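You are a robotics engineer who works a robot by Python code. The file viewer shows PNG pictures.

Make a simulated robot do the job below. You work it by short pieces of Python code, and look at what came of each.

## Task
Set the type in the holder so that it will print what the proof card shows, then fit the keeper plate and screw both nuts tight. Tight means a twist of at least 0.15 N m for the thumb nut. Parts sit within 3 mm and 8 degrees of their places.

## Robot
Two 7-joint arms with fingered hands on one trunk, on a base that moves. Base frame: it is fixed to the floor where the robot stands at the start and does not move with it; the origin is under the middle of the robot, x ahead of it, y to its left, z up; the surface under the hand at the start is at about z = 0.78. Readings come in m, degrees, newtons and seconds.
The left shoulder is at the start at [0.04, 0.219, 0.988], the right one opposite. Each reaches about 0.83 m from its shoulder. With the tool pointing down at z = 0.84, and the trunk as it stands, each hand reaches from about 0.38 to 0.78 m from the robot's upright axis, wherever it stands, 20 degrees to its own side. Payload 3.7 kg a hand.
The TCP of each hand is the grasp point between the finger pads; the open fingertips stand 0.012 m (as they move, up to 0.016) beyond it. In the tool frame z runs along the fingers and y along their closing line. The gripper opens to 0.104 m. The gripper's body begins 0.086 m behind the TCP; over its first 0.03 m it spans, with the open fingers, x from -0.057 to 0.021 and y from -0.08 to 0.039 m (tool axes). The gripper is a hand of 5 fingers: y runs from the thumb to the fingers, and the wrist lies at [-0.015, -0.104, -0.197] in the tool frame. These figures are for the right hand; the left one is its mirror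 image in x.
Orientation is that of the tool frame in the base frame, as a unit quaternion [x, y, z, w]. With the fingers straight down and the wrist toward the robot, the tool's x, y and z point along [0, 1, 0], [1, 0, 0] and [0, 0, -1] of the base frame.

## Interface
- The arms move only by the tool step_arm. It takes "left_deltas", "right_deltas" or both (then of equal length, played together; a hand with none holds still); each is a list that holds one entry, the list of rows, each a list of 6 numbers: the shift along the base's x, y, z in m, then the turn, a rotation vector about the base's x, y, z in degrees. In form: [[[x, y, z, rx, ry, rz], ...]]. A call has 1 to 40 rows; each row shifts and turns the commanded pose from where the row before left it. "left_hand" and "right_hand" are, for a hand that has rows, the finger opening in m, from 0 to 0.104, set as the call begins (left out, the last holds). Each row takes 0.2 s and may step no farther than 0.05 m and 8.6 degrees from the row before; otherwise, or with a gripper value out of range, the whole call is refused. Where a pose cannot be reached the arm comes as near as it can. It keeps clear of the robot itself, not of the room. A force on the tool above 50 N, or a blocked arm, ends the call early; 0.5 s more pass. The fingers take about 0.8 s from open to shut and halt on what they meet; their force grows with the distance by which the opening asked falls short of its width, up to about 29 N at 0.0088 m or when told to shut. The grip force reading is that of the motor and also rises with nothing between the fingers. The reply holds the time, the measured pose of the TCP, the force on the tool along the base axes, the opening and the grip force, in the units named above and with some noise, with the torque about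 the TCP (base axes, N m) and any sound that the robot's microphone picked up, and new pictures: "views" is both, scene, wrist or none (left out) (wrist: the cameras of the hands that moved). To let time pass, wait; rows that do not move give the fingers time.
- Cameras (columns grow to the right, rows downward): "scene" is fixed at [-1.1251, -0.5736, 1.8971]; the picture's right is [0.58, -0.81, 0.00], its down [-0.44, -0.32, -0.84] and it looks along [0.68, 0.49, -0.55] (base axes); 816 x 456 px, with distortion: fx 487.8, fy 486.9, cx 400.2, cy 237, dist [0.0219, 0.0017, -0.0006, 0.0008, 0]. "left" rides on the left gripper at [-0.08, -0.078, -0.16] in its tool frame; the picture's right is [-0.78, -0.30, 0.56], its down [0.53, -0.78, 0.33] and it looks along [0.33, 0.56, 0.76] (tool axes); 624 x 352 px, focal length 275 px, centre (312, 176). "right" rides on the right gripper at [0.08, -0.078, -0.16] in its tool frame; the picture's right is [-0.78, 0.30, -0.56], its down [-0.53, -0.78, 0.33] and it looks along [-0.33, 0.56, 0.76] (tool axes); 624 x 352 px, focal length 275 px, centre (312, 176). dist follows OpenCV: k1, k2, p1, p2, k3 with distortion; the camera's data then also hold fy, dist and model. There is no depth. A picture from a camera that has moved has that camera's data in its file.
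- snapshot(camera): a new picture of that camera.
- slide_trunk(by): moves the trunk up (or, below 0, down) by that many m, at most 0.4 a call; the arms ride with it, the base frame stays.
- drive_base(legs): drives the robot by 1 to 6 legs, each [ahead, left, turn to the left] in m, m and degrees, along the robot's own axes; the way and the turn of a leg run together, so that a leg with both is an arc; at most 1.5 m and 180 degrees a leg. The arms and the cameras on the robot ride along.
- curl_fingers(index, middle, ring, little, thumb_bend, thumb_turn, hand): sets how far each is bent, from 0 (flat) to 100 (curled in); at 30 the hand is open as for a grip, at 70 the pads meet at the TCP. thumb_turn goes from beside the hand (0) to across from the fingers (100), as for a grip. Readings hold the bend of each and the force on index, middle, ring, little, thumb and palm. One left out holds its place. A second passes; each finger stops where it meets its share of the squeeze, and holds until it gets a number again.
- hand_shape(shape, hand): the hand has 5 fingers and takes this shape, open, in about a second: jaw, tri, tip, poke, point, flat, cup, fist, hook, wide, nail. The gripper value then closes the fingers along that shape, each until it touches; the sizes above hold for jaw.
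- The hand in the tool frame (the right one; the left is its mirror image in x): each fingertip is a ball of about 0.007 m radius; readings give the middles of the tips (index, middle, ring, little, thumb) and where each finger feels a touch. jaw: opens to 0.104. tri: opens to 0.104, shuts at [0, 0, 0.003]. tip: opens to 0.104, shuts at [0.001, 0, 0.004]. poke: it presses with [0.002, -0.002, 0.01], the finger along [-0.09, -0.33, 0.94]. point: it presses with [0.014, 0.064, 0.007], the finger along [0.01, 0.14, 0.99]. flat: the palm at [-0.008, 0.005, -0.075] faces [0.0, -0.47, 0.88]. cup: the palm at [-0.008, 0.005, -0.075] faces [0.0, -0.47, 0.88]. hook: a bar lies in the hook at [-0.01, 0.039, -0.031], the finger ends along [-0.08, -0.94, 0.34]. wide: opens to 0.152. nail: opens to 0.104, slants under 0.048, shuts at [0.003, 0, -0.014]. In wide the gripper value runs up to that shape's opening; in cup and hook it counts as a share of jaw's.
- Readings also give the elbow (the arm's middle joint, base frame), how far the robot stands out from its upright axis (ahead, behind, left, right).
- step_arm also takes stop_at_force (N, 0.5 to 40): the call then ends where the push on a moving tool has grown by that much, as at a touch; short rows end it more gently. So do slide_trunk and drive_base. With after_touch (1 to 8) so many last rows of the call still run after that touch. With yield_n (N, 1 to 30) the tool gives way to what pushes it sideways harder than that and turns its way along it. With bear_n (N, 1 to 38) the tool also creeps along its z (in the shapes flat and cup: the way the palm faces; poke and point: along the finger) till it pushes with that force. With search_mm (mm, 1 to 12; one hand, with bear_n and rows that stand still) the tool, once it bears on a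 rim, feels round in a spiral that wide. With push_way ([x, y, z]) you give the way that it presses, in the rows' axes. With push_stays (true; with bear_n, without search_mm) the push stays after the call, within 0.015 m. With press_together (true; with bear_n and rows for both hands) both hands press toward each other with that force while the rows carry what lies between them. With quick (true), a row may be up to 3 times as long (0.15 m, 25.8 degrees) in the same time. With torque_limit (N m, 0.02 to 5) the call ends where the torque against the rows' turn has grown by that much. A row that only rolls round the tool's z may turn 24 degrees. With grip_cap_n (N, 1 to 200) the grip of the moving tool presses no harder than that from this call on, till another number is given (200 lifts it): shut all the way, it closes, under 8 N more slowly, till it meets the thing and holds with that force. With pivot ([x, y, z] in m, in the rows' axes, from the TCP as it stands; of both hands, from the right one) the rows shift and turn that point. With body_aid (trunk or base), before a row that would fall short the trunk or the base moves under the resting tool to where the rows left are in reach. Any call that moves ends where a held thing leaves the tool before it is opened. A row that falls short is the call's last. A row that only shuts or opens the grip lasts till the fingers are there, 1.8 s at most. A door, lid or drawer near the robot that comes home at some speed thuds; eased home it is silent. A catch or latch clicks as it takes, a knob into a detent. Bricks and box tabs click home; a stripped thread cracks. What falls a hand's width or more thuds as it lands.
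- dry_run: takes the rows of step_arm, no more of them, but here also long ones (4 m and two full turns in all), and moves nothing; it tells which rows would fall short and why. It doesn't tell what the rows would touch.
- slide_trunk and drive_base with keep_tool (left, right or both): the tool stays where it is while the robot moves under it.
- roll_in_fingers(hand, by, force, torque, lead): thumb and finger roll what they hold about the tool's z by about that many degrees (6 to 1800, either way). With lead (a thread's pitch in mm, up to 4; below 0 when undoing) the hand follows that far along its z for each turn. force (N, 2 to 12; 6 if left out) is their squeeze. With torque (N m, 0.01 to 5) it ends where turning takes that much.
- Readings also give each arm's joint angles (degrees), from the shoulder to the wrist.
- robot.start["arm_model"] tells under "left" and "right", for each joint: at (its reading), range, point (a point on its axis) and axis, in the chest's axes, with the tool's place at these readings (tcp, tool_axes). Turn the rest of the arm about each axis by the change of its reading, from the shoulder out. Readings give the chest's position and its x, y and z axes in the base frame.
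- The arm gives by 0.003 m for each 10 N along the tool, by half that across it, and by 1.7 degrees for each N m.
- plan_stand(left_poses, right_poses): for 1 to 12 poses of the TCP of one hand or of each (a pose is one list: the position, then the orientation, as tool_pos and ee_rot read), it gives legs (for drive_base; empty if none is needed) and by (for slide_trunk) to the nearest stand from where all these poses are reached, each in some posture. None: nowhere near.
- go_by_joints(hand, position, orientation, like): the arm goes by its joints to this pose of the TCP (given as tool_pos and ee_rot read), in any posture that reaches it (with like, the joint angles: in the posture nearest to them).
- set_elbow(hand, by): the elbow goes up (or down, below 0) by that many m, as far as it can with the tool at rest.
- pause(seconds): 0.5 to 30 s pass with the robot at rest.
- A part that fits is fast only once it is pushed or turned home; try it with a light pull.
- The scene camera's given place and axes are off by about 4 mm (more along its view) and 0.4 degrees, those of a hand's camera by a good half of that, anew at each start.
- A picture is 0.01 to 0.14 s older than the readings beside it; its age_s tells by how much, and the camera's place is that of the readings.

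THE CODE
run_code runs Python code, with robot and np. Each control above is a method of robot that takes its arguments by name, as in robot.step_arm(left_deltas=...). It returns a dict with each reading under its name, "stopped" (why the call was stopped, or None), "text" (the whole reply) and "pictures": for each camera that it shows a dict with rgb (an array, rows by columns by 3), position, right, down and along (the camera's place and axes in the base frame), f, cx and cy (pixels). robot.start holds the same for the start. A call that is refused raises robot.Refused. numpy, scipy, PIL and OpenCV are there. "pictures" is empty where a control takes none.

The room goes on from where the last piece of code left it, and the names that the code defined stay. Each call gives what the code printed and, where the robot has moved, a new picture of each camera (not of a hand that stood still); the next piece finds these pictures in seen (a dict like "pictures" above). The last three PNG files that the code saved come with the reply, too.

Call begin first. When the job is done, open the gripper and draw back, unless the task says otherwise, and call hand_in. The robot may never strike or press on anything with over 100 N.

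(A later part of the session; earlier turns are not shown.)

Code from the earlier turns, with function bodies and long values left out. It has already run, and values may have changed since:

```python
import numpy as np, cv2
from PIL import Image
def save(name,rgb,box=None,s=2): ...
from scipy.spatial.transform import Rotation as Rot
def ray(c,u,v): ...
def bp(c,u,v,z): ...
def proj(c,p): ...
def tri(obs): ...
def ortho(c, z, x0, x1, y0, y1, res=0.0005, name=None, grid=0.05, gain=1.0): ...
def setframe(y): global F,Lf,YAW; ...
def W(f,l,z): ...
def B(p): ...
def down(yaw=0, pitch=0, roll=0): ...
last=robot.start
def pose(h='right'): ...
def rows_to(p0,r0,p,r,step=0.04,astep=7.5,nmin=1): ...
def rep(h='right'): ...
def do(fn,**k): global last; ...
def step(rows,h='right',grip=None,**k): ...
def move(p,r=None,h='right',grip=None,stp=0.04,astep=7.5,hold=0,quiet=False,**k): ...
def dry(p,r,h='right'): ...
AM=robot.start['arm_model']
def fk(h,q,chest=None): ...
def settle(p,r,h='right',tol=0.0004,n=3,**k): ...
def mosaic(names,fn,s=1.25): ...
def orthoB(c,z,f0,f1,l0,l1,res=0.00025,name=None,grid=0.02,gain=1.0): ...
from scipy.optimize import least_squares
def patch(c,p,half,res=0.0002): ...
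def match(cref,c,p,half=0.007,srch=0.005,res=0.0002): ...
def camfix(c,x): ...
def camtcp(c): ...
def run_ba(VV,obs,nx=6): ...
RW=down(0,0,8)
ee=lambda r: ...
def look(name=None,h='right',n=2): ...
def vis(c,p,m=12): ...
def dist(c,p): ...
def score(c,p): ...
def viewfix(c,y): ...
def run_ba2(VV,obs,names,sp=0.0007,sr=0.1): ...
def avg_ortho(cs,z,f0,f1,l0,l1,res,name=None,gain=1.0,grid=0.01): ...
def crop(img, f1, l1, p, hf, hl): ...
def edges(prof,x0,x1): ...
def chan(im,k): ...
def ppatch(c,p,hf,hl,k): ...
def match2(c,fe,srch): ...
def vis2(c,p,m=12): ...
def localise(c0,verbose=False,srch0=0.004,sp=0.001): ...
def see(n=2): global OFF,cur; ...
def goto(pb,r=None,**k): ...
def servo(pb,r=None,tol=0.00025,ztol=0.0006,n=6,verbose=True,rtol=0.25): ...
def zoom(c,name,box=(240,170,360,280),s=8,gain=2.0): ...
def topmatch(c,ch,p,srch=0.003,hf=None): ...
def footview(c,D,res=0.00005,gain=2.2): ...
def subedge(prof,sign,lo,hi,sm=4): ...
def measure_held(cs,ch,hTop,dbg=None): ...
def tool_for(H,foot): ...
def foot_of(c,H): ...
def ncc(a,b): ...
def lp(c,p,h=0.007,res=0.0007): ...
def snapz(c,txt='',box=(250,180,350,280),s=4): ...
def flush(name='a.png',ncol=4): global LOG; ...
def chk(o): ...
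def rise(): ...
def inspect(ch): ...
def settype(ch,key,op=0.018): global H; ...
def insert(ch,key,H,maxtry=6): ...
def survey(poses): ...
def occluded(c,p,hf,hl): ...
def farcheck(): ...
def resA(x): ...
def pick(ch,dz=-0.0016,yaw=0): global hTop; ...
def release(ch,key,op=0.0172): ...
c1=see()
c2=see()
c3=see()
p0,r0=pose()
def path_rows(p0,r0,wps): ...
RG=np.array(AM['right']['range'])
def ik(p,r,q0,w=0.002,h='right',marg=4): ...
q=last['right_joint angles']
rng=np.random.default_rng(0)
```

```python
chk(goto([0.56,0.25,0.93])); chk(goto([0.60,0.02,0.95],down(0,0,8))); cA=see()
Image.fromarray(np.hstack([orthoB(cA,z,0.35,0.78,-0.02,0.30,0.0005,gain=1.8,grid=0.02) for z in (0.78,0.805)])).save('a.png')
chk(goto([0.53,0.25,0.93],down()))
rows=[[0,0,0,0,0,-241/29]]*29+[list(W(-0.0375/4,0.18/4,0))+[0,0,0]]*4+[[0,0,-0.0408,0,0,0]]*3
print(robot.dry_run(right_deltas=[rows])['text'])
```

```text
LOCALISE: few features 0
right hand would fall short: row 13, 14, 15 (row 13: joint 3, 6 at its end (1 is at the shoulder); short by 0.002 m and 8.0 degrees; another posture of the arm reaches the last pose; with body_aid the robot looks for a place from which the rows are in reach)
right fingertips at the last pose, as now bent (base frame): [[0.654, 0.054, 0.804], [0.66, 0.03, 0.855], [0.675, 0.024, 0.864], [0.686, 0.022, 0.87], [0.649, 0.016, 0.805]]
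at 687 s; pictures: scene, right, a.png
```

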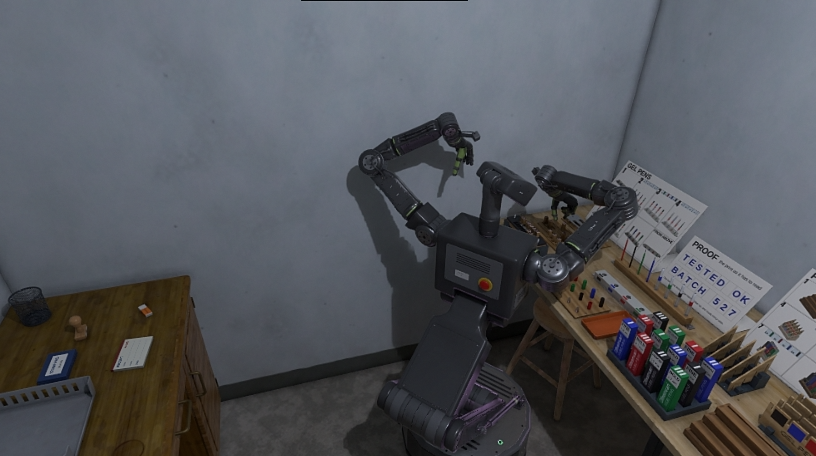

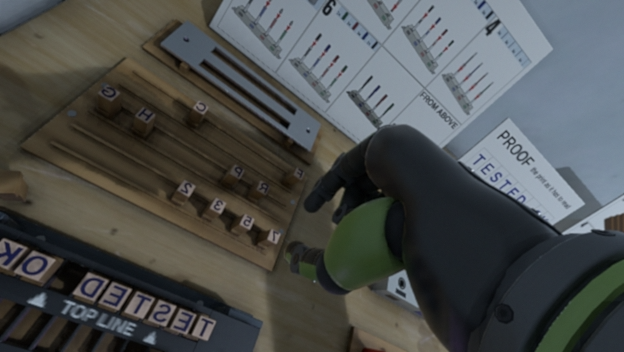

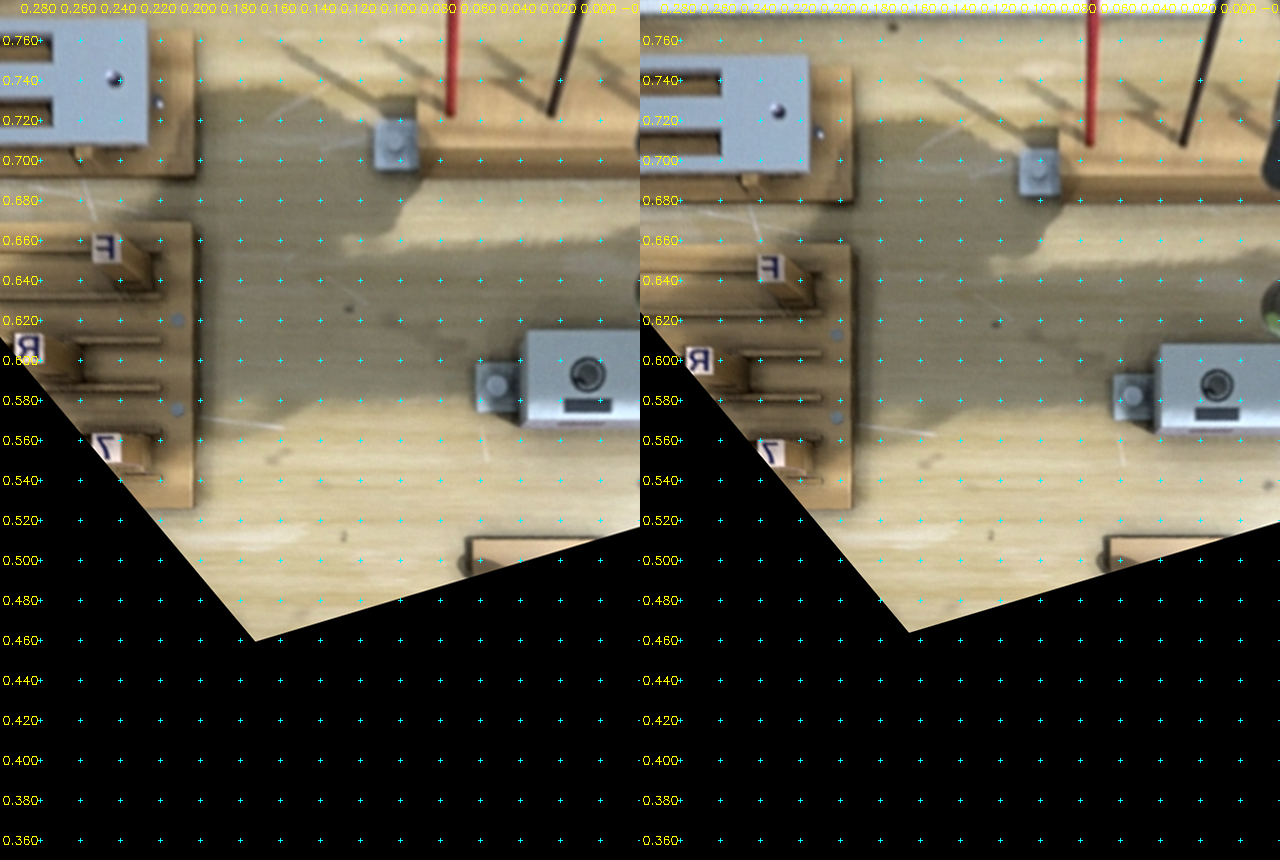

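```python
chk(goto([0.52,0.17,0.92],down()))
rows=[[0,0,0,0,0,-241/29]]*29+[list(W(-0.0275/6,0.26/6,0))+[0,0,0]]*6+[[0,0,-0.0375,0,0,0]]*3
o=robot.dry_run(right_deltas=[rows]); print(o['text'])
if 'every row' in o['text']:
    chk(step(rows[:29])); rep(); print(last['right_joint angles'])
    RT=down(119)
    chk(goto([0.51,0.33,0.92],RT,stp=0.03)); rep(); print(last['right_joint angles'])
    chk(goto([0.4925,0.4338,0.905],RT,stp=0.02,grip=0.025)); rep(); print(last['right_joint angles'])
    c=see(); print(c['n'],B(c['vp']),B(c['tp']))
    orthoB(c,0.812,0.455,0.535,0.395,0.475,0.00015,'a.png',gain=2,grid=0.01)
```

```text
every row is in reach
right fingertips at the last pose, as now bent (base frame): [[0.656, 0.054, 0.804], [0.662, 0.03, 0.855], [0.678, 0.025, 0.864], [0.688, 0.022, 0.87], [0.651, 0.016, 0.805]]
t=694.1 right B [0.5187 0.1719 0.9206] F [1.  0.4 0.7] w 0.0257 g 0.1 elbowB [ 0.523 -0.199  1.14 ] stop: None
[136.7, 48.4, -127.5, 104.0, -35.8, 55.6, 133.9]
t=695.9 right B [0.508  0.335  0.9228] F [ 1.  -0.5 -0.2] w 0.0257 g 0.1 elbowB [ 0.523 -0.037  1.144] stop: None
[123.3, 20.7, -119.9, 76.2, -30.3, 54.9, 134.8]
t=697.7 right B [0.4921 0.4335 0.9033] F [ 0.5 -0.3  0. ] w 0.027 g 0.1 elbowB [0.486 0.063 1.107] stop: None
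[113.9, 2.4, -117.2, 50.4, -28.9, 59.9, 132.6]
17 [0.49282056 0.43155715 0.90363943] [0.49202393 0.43375802 0.9033    ]
at 698 s; pictures: scene, right, a.png
```

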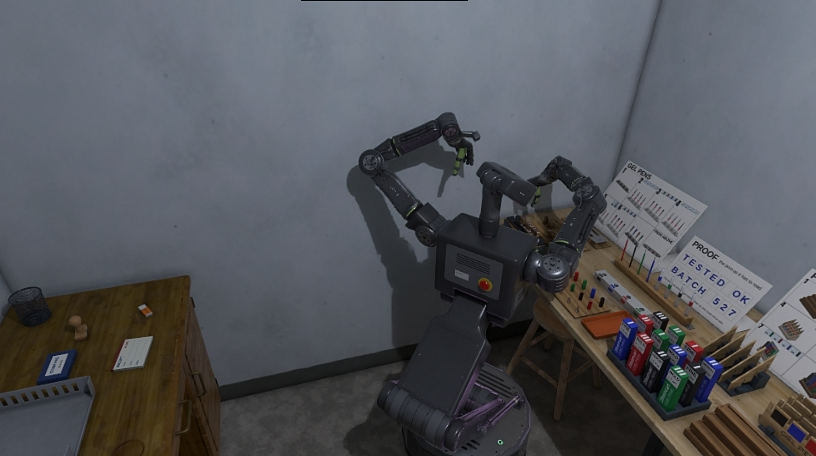

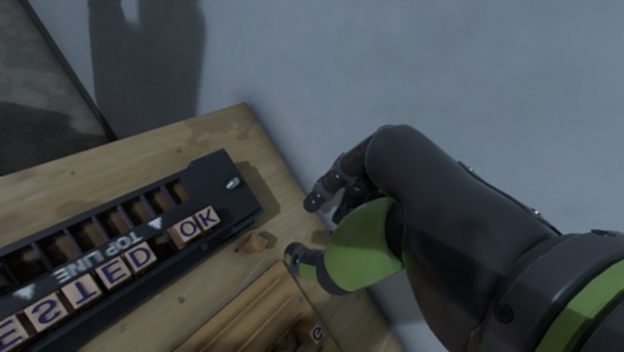

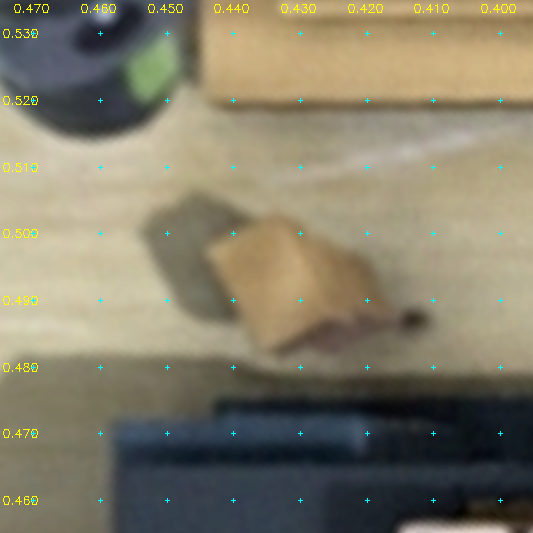

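```python
t=np.array([0.4925,0.4338,0.8065])+np.array([np.cos(np.radians(119)),np.sin(np.radians(119)),0])*0.0006
chk(goto(t+[0,0,0.055],RT,stp=0.01,stop_at_force=3)); c=see(); snapz(c,'55'); print(c['n'],B(c['vp']))
chk(goto(t+[0,0,0.022],RT,stp=0.01,stop_at_force=3)); c=servo(t+[0,0,0.02],RT,tol=0.0008,ztol=0.0015,n=4); snapz(c,'20')
chk(step([[0,0,-0.005,0,0,0]]*4,stop_at_force=2.5)); c=servo(t,RT,tol=0.0005,ztol=0.001,n=5); snapz(c,'0')
print(last['right_finger forces']); flush(); zoom(c,'b.png')
```

```text
15 [0.49123851 0.43302567 0.86188337]
  servo 0 n 11 px 0.47 e [ 0.21  0.5  -0.39] r [-0.04  0.06 -0.16]
  servo 0 n 11 px 0.5 e [-0.99  0.16 -0.06] r [-0.1   0.08 -0.06]
  servo 1 n 11 px 0.46 e [ 0.2  -0.32 -0.95] r [-0.07  0.09 -0.08]
[0.0, 0.0, 0.0, 0.1, 0.0, 0.0]
at 707 s; pictures: scene, right, a.png, b.png
```

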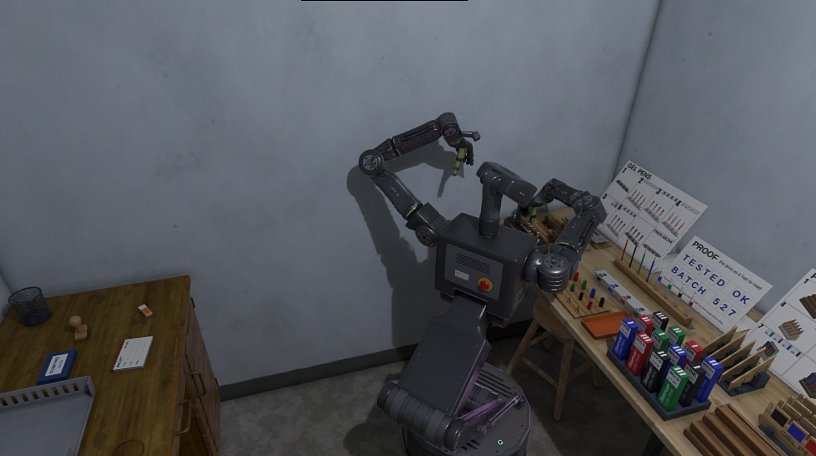

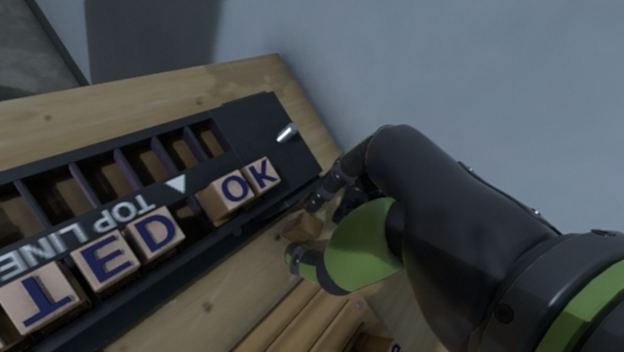

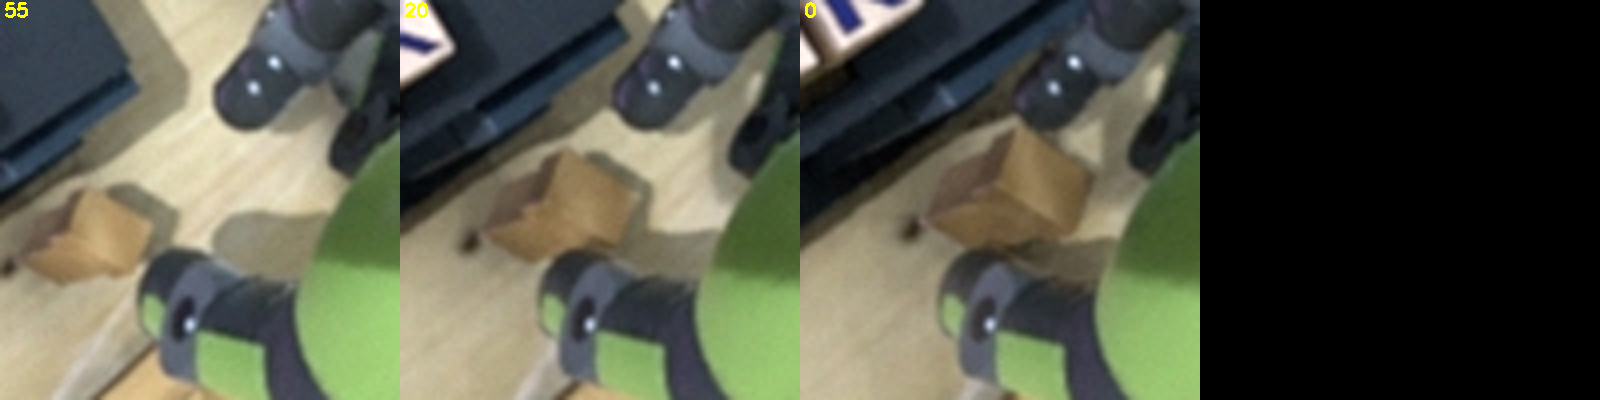

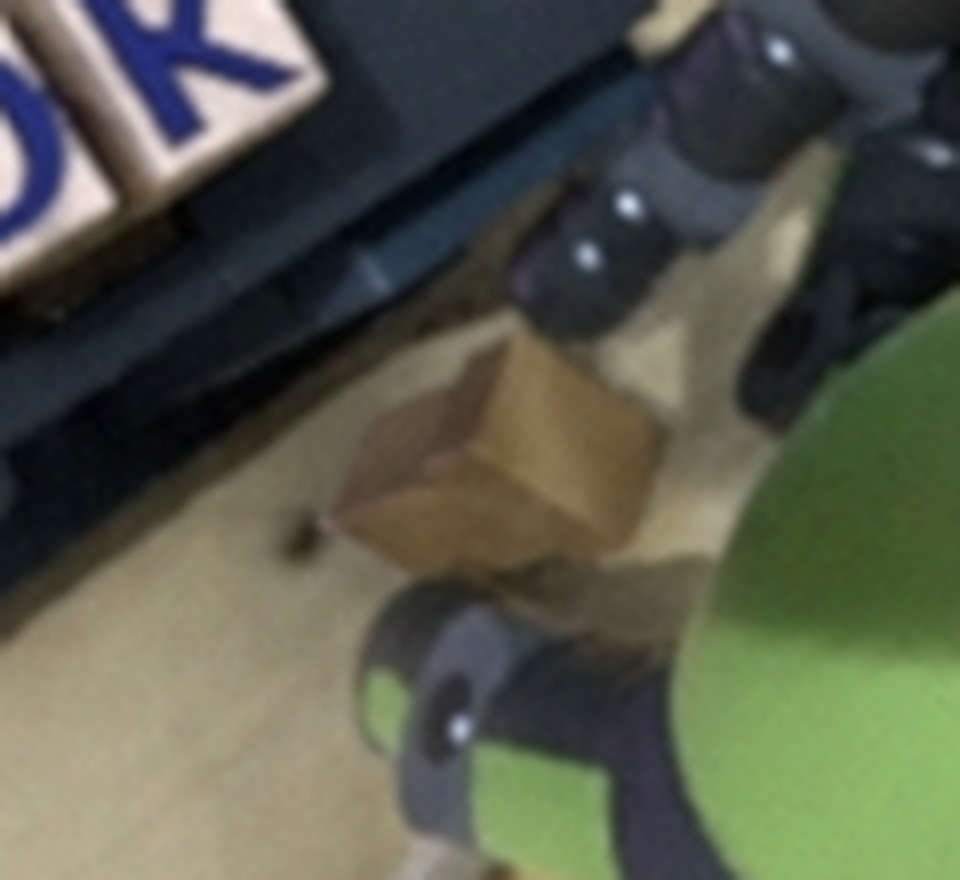

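```python
step([[0]*6],grip=0.0,grip_cap_n=6); c=see(); snapz(c,'grip'); ff=last['right_finger forces']; tp=last['right_fingertips']
print(ff,tp[0],tp[4],last.get('right_touch'))
assert min(ff[0],ff[4])>3.5 and tp[0][1]-tp[4][1]>0.02
chk(step([[0,0,0.004,0,0,0]]*3)); c=look(); snapz(c,'lift'); print(last['right_finger forces'],last['right_fingertips'][0],last['right_fingertips'][4])
chk(step([list(W(0.0015,0,0.011))+[0,0,0]]*9)); c=look(); snapz(c,'up'); print(last['right_finger forces'],last['right_fingertips'][0],last['right_fingertips'][4])
chk(goto([0.52,0.17,0.92],RT,stp=0.02)); rep()
chk(step([[0,0,0,0,0,241/36]]*36)); rep(); c=look(); snapz(c,'turned'); print(last['right_joint angles'],last['right_finger forces'],last['right_fingertips'][0],last['right_fingertips'][4])
flush()
```

```text
[5.0, 0.0, 0.1, 0.1, 5.1, 0.1] [0.0003, 0.01, 0.0035] [-0.0002, -0.0124, 0.0031] [[0.0014, 0.0064, 0.0035], None, None, None, [-0.0003, -0.0067, 0.0032]]
[5.0, 0.0, 0.0, 0.0, 4.9, 0.0] [0.0003, 0.01, 0.0035] [-0.0002, -0.0124, 0.0031]
[5.1, 0.0, 0.0, 0.0, 5.2, 0.1] [0.0003, 0.01, 0.0035] [0.0012, -0.0131, 0.004]
t=716.0 right B [0.515  0.1706 0.9165] F [-0.5 -0.2  0.5] w 0.0096 g 6.4 elbowB [ 0.527 -0.203  1.137] stop: None
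t=723.7 right B [0.5179 0.1752 0.9184] F [ 0.4 -0.5  0.4] w 0.0096 g 6.1 elbowB [ 0.507 -0.11   1.186] stop: None
[137.0, 30.0, -116.7, 119.0, -87.8, 89.1, -62.4] [5.1, 0.0, 0.0, 0.0, 5.1, 0.1] [0.0003, 0.01, 0.0035] [-0.0003, -0.0121, 0.0019]
at 725 s; pictures: scene, right, a.png
```

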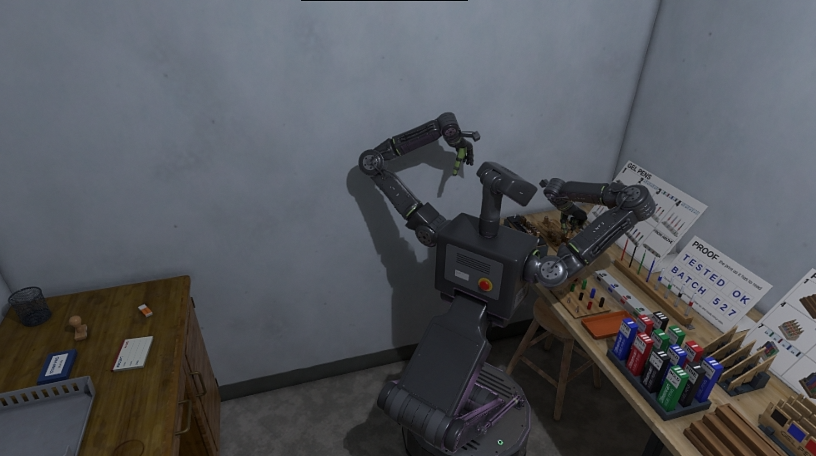

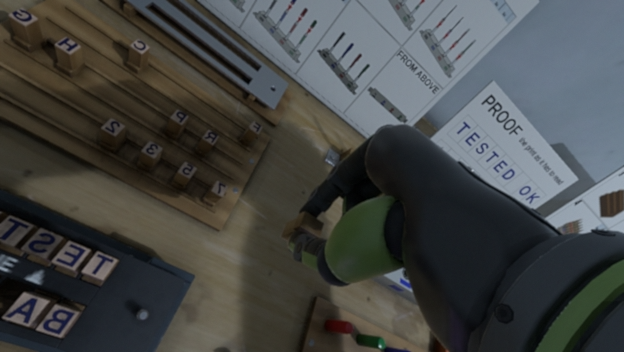

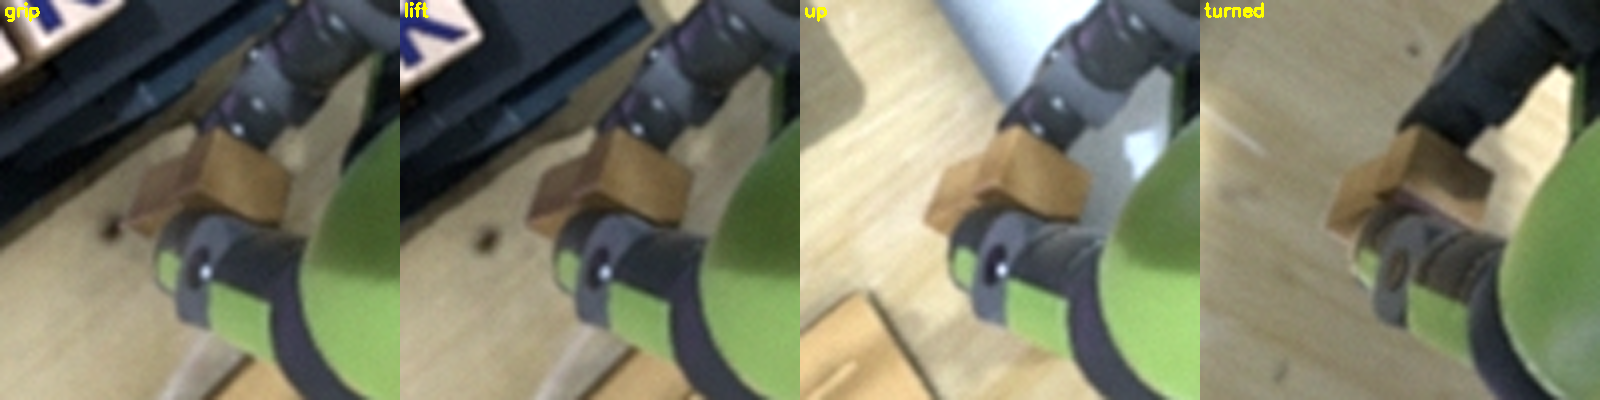

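```python
R1=down(0,0,-42)
p0,r0=pose()
print(robot.dry_run(right_deltas=[path_rows(p0,r0,[(W(0.60,0.155,0.88),R1),(W(0.60,0.155,0.798),R1)])])['text'][:300])
chk(goto([0.60,0.155,0.88],R1,stp=0.02,astep=5)); rep()
chk(goto([0.60,0.155,0.82],R1,stp=0.01,stop_at_force=3)); c=look(); snapz(c,'above'); rep()
```

```text
every row is in reach
right fingertips at the last pose, as now bent (base frame): [[0.574, -0.258, 0.795], [0.587, -0.223, 0.848], [0.579, -0.228, 0.864], [0.575, -0.231, 0.875], [0.557, -0.244, 0.797]]
t=727.4 right B [0.6002 0.1574 0.8787] F [ 0.5  0.2 -0.3] w 0.0113 g 6.2 elbowB [0.499 0.006 1.147] stop: None
t=730.6 right B [0.5972 0.1569 0.8212] F [ 0.2  0.8 -0.4] w 0.011 g 6.5 elbowB [0.508 0.021 1.122] stop: None
at 731 s; pictures: scene, right
```

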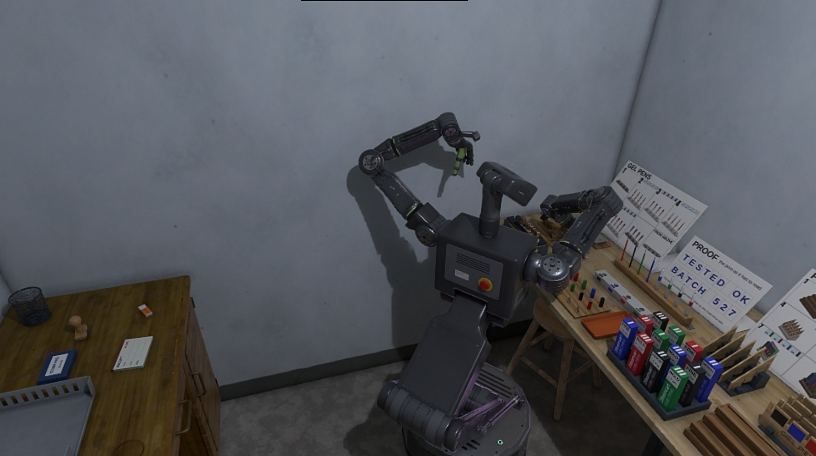

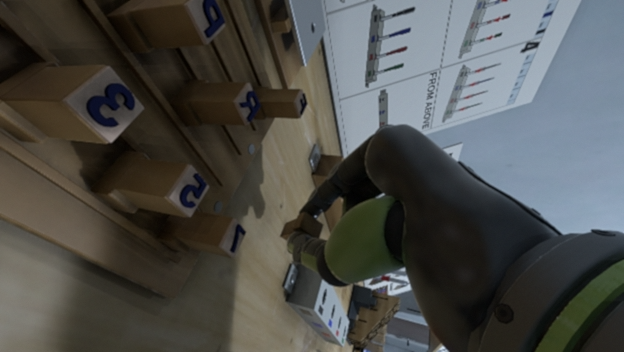

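```python
o=step([[0,0,-0.0015,0,0,0]]*13,stop_at_force=1.8); rep(); c=look(); snapz(c,'touch'); print(last['right_mean force'])
for i in range(4):
    a0=np.radians(27+6*i);a1=np.radians(33+6*i)
    d=W(0,0.0249*(np.sin(a1)-np.sin(a0)),0.0249*(np.cos(a1)-np.cos(a0)))
    o=step([list(d/2)+[0,0,0]]*2,stop_at_force=3.5); c=look(); snapz(c,'arc%d'%i); print(np.round(B(last['right_mean force']),2),last['right_finger forces'],np.round(B(pose()[0]),4),o['stopped'])
    if o['stopped']: break
flush()
```

```text
t=734.0 right B [0.5973 0.1554 0.8028] F [-0.4  1.1  0.7] w 0.011 g 6.4 elbowB [0.519 0.021 1.102] stop: stopped in row 13 (right hand): the force on the tool changed by as much as was asked; the commanded pose now lies on the row's line, as far along as the tool got
[0.54, -0.21, 0.21]
[0.04 0.02 1.12] [5.3, 0.0, 0.0, 0.1, 5.2, 0.1] [0.5982 0.158  0.8012] None
[0.3  0.17 0.87] [5.2, 0.1, 0.0, 0.0, 5.3, 0.1] [0.599  0.1596 0.8003] None
[ 0.06 -0.22  0.47] [4.8, 0.0, 0.0, 0.0, 4.8, 0.1] [0.6001 0.1615 0.7986] None
[ 0.03 -0.02  0.51] [4.8, 0.1, 0.1, 0.0, 4.7, 0.0] [0.598  0.1642 0.7964] None
at 740 s; pictures: scene, right, a.png
```

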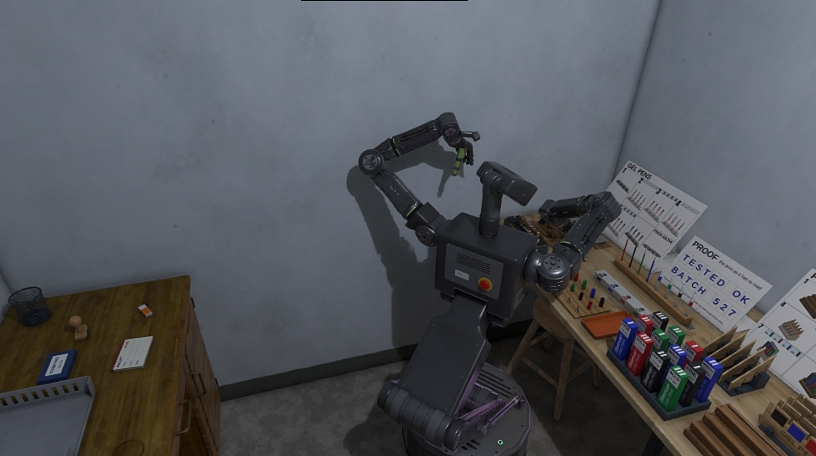

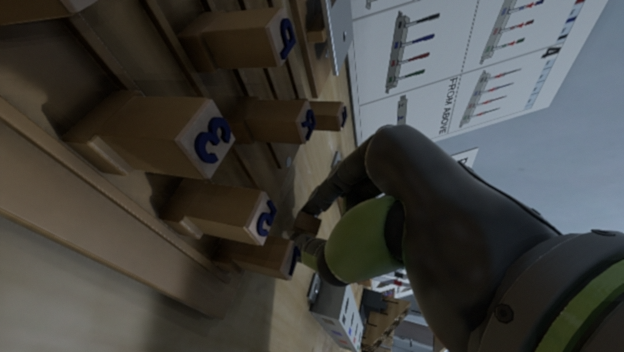

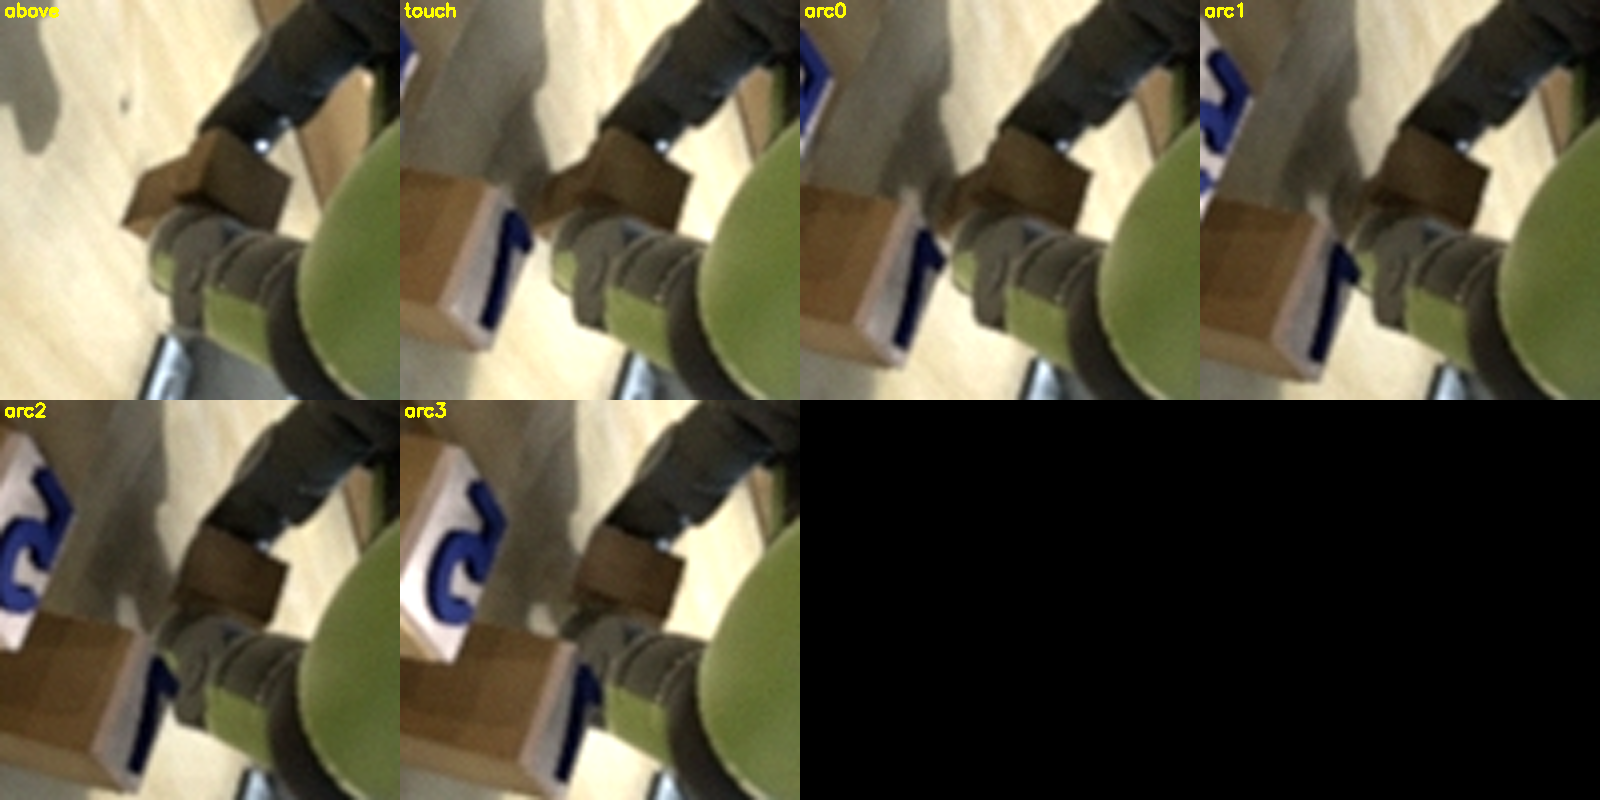

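```python
step([[0]*6]*3,grip=0.024); c=look(); snapz(c,'open'); print(last['right_finger forces'])
chk(step([[0,0,0.006,0,0,0]]*4+[[0,0,0.02,0,0,0]]*3))
chk(goto([0.62,0.13,0.88],RW,astep=6)); c1=see(); print(c1['n'])
chk(goto([0.60,0.12,0.85],down(0,0,20))); c2=see(); print(c2['n'])
Image.fromarray(np.hstack([orthoB(c,0.794,0.56,0.64,0.12,0.21,0.00012,gain=2,grid=0.01) for c in (c1,c2)])).save('b.png'); flush()
```

```text
[0.0, 0.1, 0.0, 0.1, 0.0, 0.1]
3
7
at 748 s; pictures: scene, right, b.png, a.png
```

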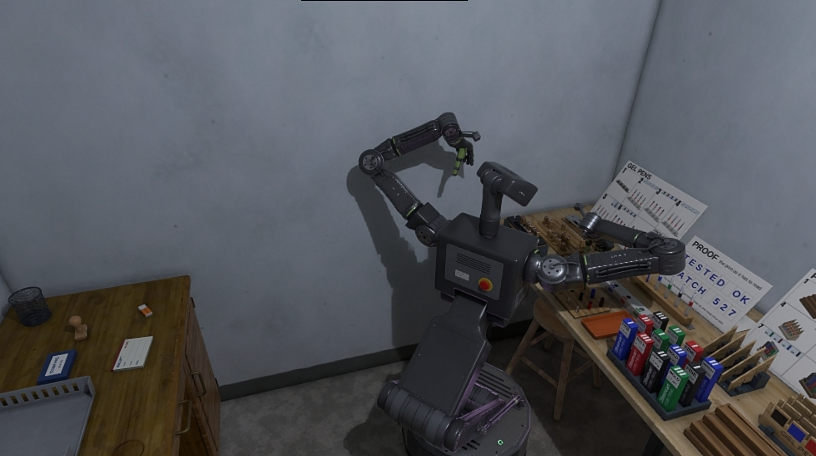

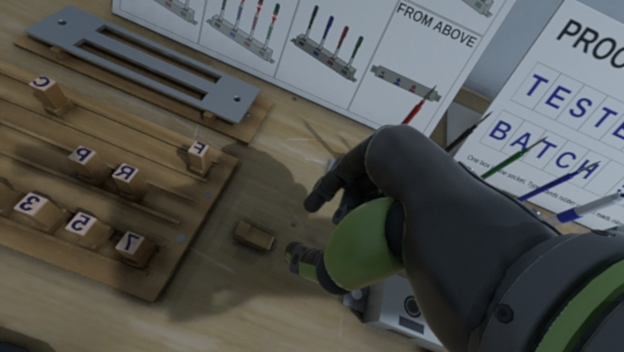

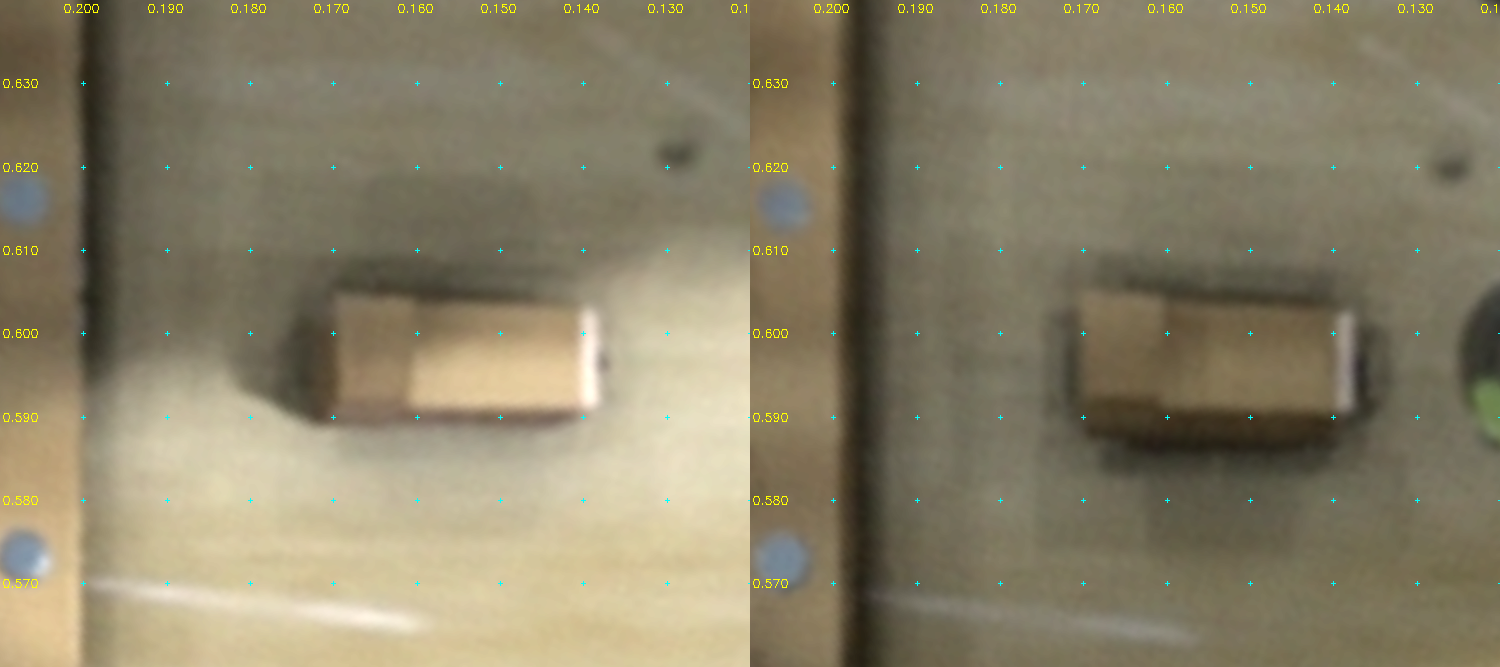

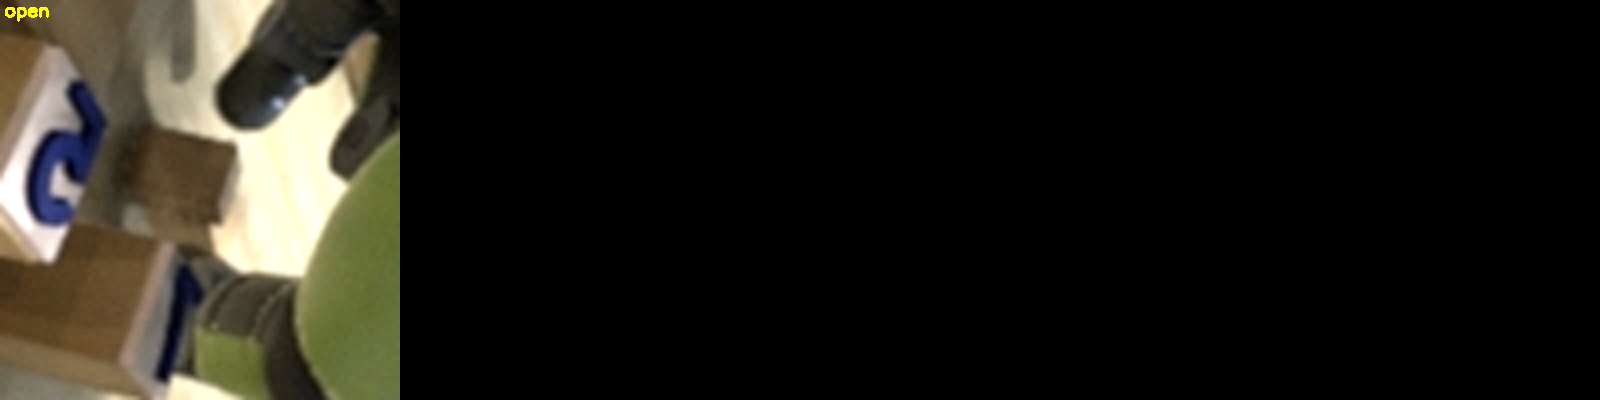

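```python
rep(); print(last['right_joint angles'])
R2=down(-1,0,25); t=np.array([0.5983,0.1460,0.7915])
chk(goto(t+[0,0,0.03],R2,grip=0.025,stp=0.015)); c=servo(t+[0,0,0.02],R2,tol=0.0008,ztol=0.0015,n=4); rep(); snapz(c,'20')
o=step([[0,0,-0.0035,0,0,0]]*5,stop_at_force=2.0); rep(); 
c=servo(t,R2,tol=0.0006,ztol=0.0008,n=4); snapz(c,'0'); print(last['right_finger forces'],last['right_mean force']); flush(); zoom(c,'b.png')
```

```text
t=748.4 right B [0.5987 0.1229 0.8485] F [-0.1  0.6  0.4] w 0.0261 g 0.0 elbowB [ 0.539 -0.242  1.078] stop: None
[125.7, 60.7, -121.7, 131.1, -119.3, 74.7, -60.9]
  servo 0 n 7 px 0.1 e [ 1.19  0.6  -8.35] r [-0.05  0.1   0.27]
  servo 1 n 6 px 0.34 e [-0.85 -0.78  0.12] r [-0.45  0.18 -0.35]
  servo 2 n 6 px 0.1 e [-0.16  0.91 -1.94] r [ 0.26 -0.33  0.21]
  servo 3 n 5 px 0.14 e [-0.28 -0.34 -0.12] r [-0.03  0.12 -0.29]
t=753.2 right B [0.5969 0.1467 0.8116] F [ 0.3  0.7 -0.2] w 0.0261 g 0.1 elbowB [ 0.548 -0.225  1.065] stop: None
t=754.7 right B [0.5969 0.1469 0.7947] F [-0.7 -1.2 -0.5] w 0.0261 g 0.0 elbowB [ 0.552 -0.222  1.059] stop: None
  servo 0 n 6 px 0.44 e [ 0.01  0.15 -2.54] r [-0.25  0.27 -0.5 ]
  servo 1 n 5 px 0.21 e [ 1.12  1.36 -0.36] r [ 0.19 -0.42  0.34]
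  servo 2 n 6 px 0.42 e [ 0.66 -0.35 -1.22] r [0.05 0.01 0.39]
  servo 3 n 5 px 0.08 e [-0.43 -0.39 -0.4 ] r [-0.22  0.13 -0.26]
[0.0, 0.0, 0.1, 0.1, 3.3, 0.1] [-0.26, 0.22, 3.73]
at 759 s; pictures: scene, right, a.png, b.png
```

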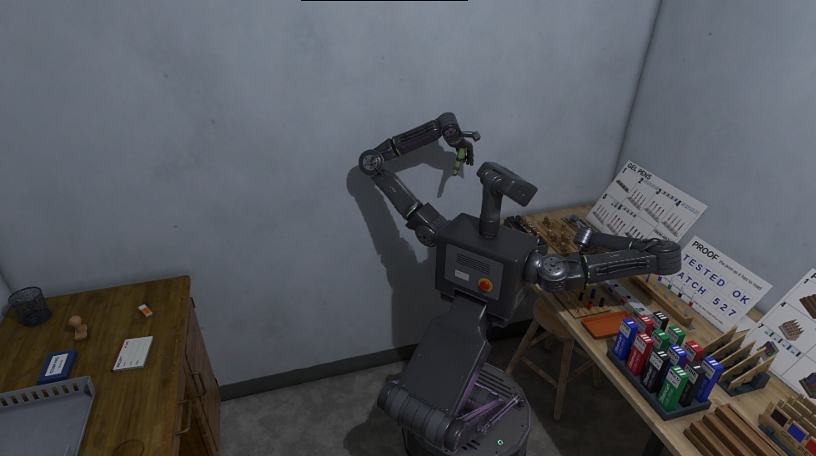

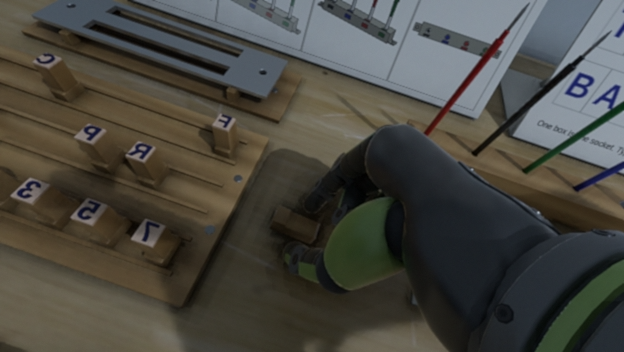

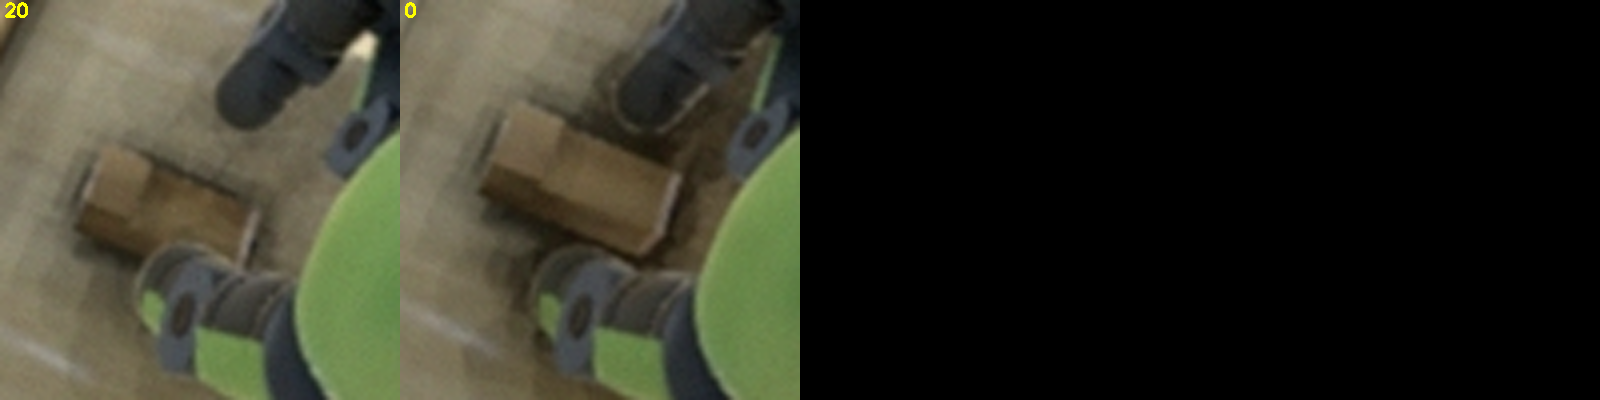

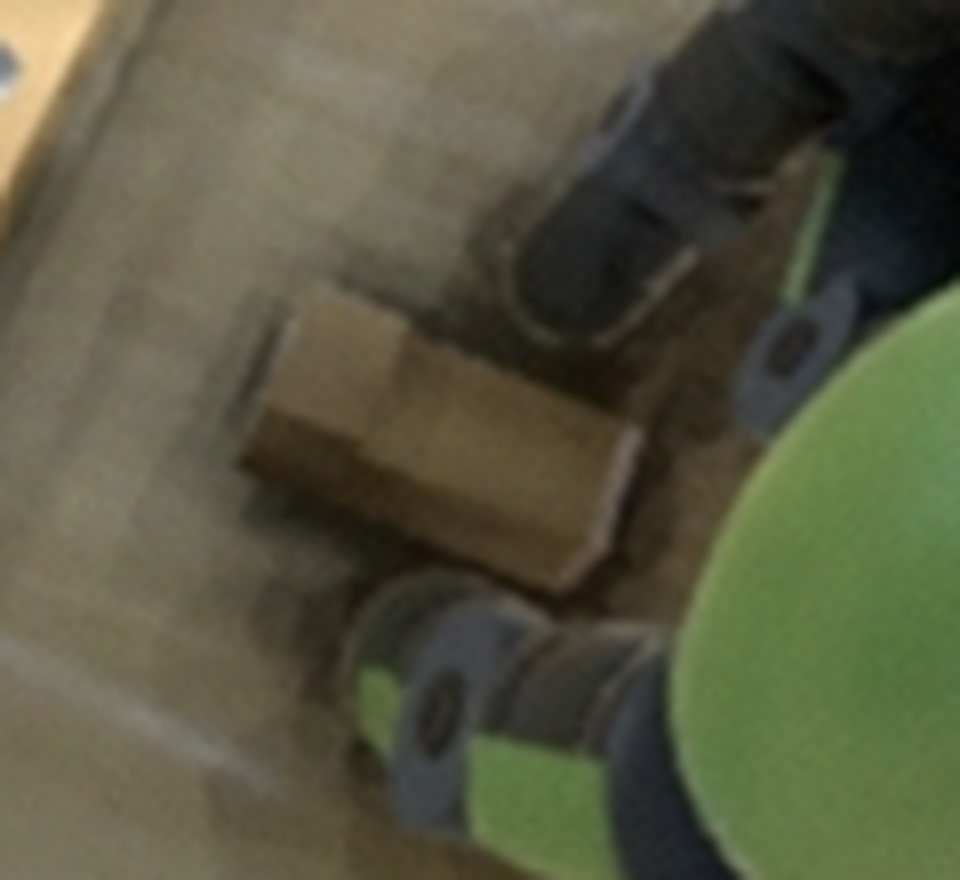

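```python
print(last.get('right_touch'),last['right_fingertips'])
step([[0,0,0.0009,0,0,0]]); c=see(); print(B(c['vp']),last['right_finger forces'],last['right_mean force'])
step([[0]*6],grip=0.0,grip_cap_n=6); c=see(); snapz(c,'grip'); ff=last['right_finger forces']; tp=last['right_fingertips']
print(ff,tp[0],tp[4],last.get('right_touch'),last['right_mean force']); gz=B(c['vp']); print(gz)
chk(step([[0,0,0.002,0,0,0]]*4)); c=look(); snapz(c,'lift'); print(last['right_finger forces'],last['right_fingertips'][0],last['right_fingertips'][4],last.get('right_touch'))
flush()
```

```text
[None, None, None, None, [-0.0055, -0.0232, 0.0118]] [[-0.0006, 0.0187, 0.0036], [-0.009, -0.0031, -0.0469], [-0.0255, -0.0066, -0.0556], [-0.0355, -0.0087, -0.0623], [0.0009, -0.0208, 0.0031]]
[0.59891254 0.1459915  0.79217948] [0.1, 0.1, 0.0, 0.0, 2.2, 0.0] [0.71, 0.75, 2.26]
[3.1, 0.0, 0.0, 0.0, 4.5, 0.0] [0.0006, 0.0114, 0.0045] [0.0011, -0.0133, 0.0028] [[0.0014, 0.0058, 0.0039], None, None, None, [-0.0007, -0.0095, 0.0061]] [-0.03, 0.12, 1.42]
[0.59874677 0.1455742  0.79206801]
[2.8, 0.0, 0.0, 0.0, 3.0, 0.0] [0.0006, 0.0106, 0.0031] [0.0011, -0.0133, 0.0028] [[0.0014, 0.0062, 0.0036], None, None, None, [0.0007, -0.007, 0.0032]]
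at 764 s; pictures: scene, right, a.png
```

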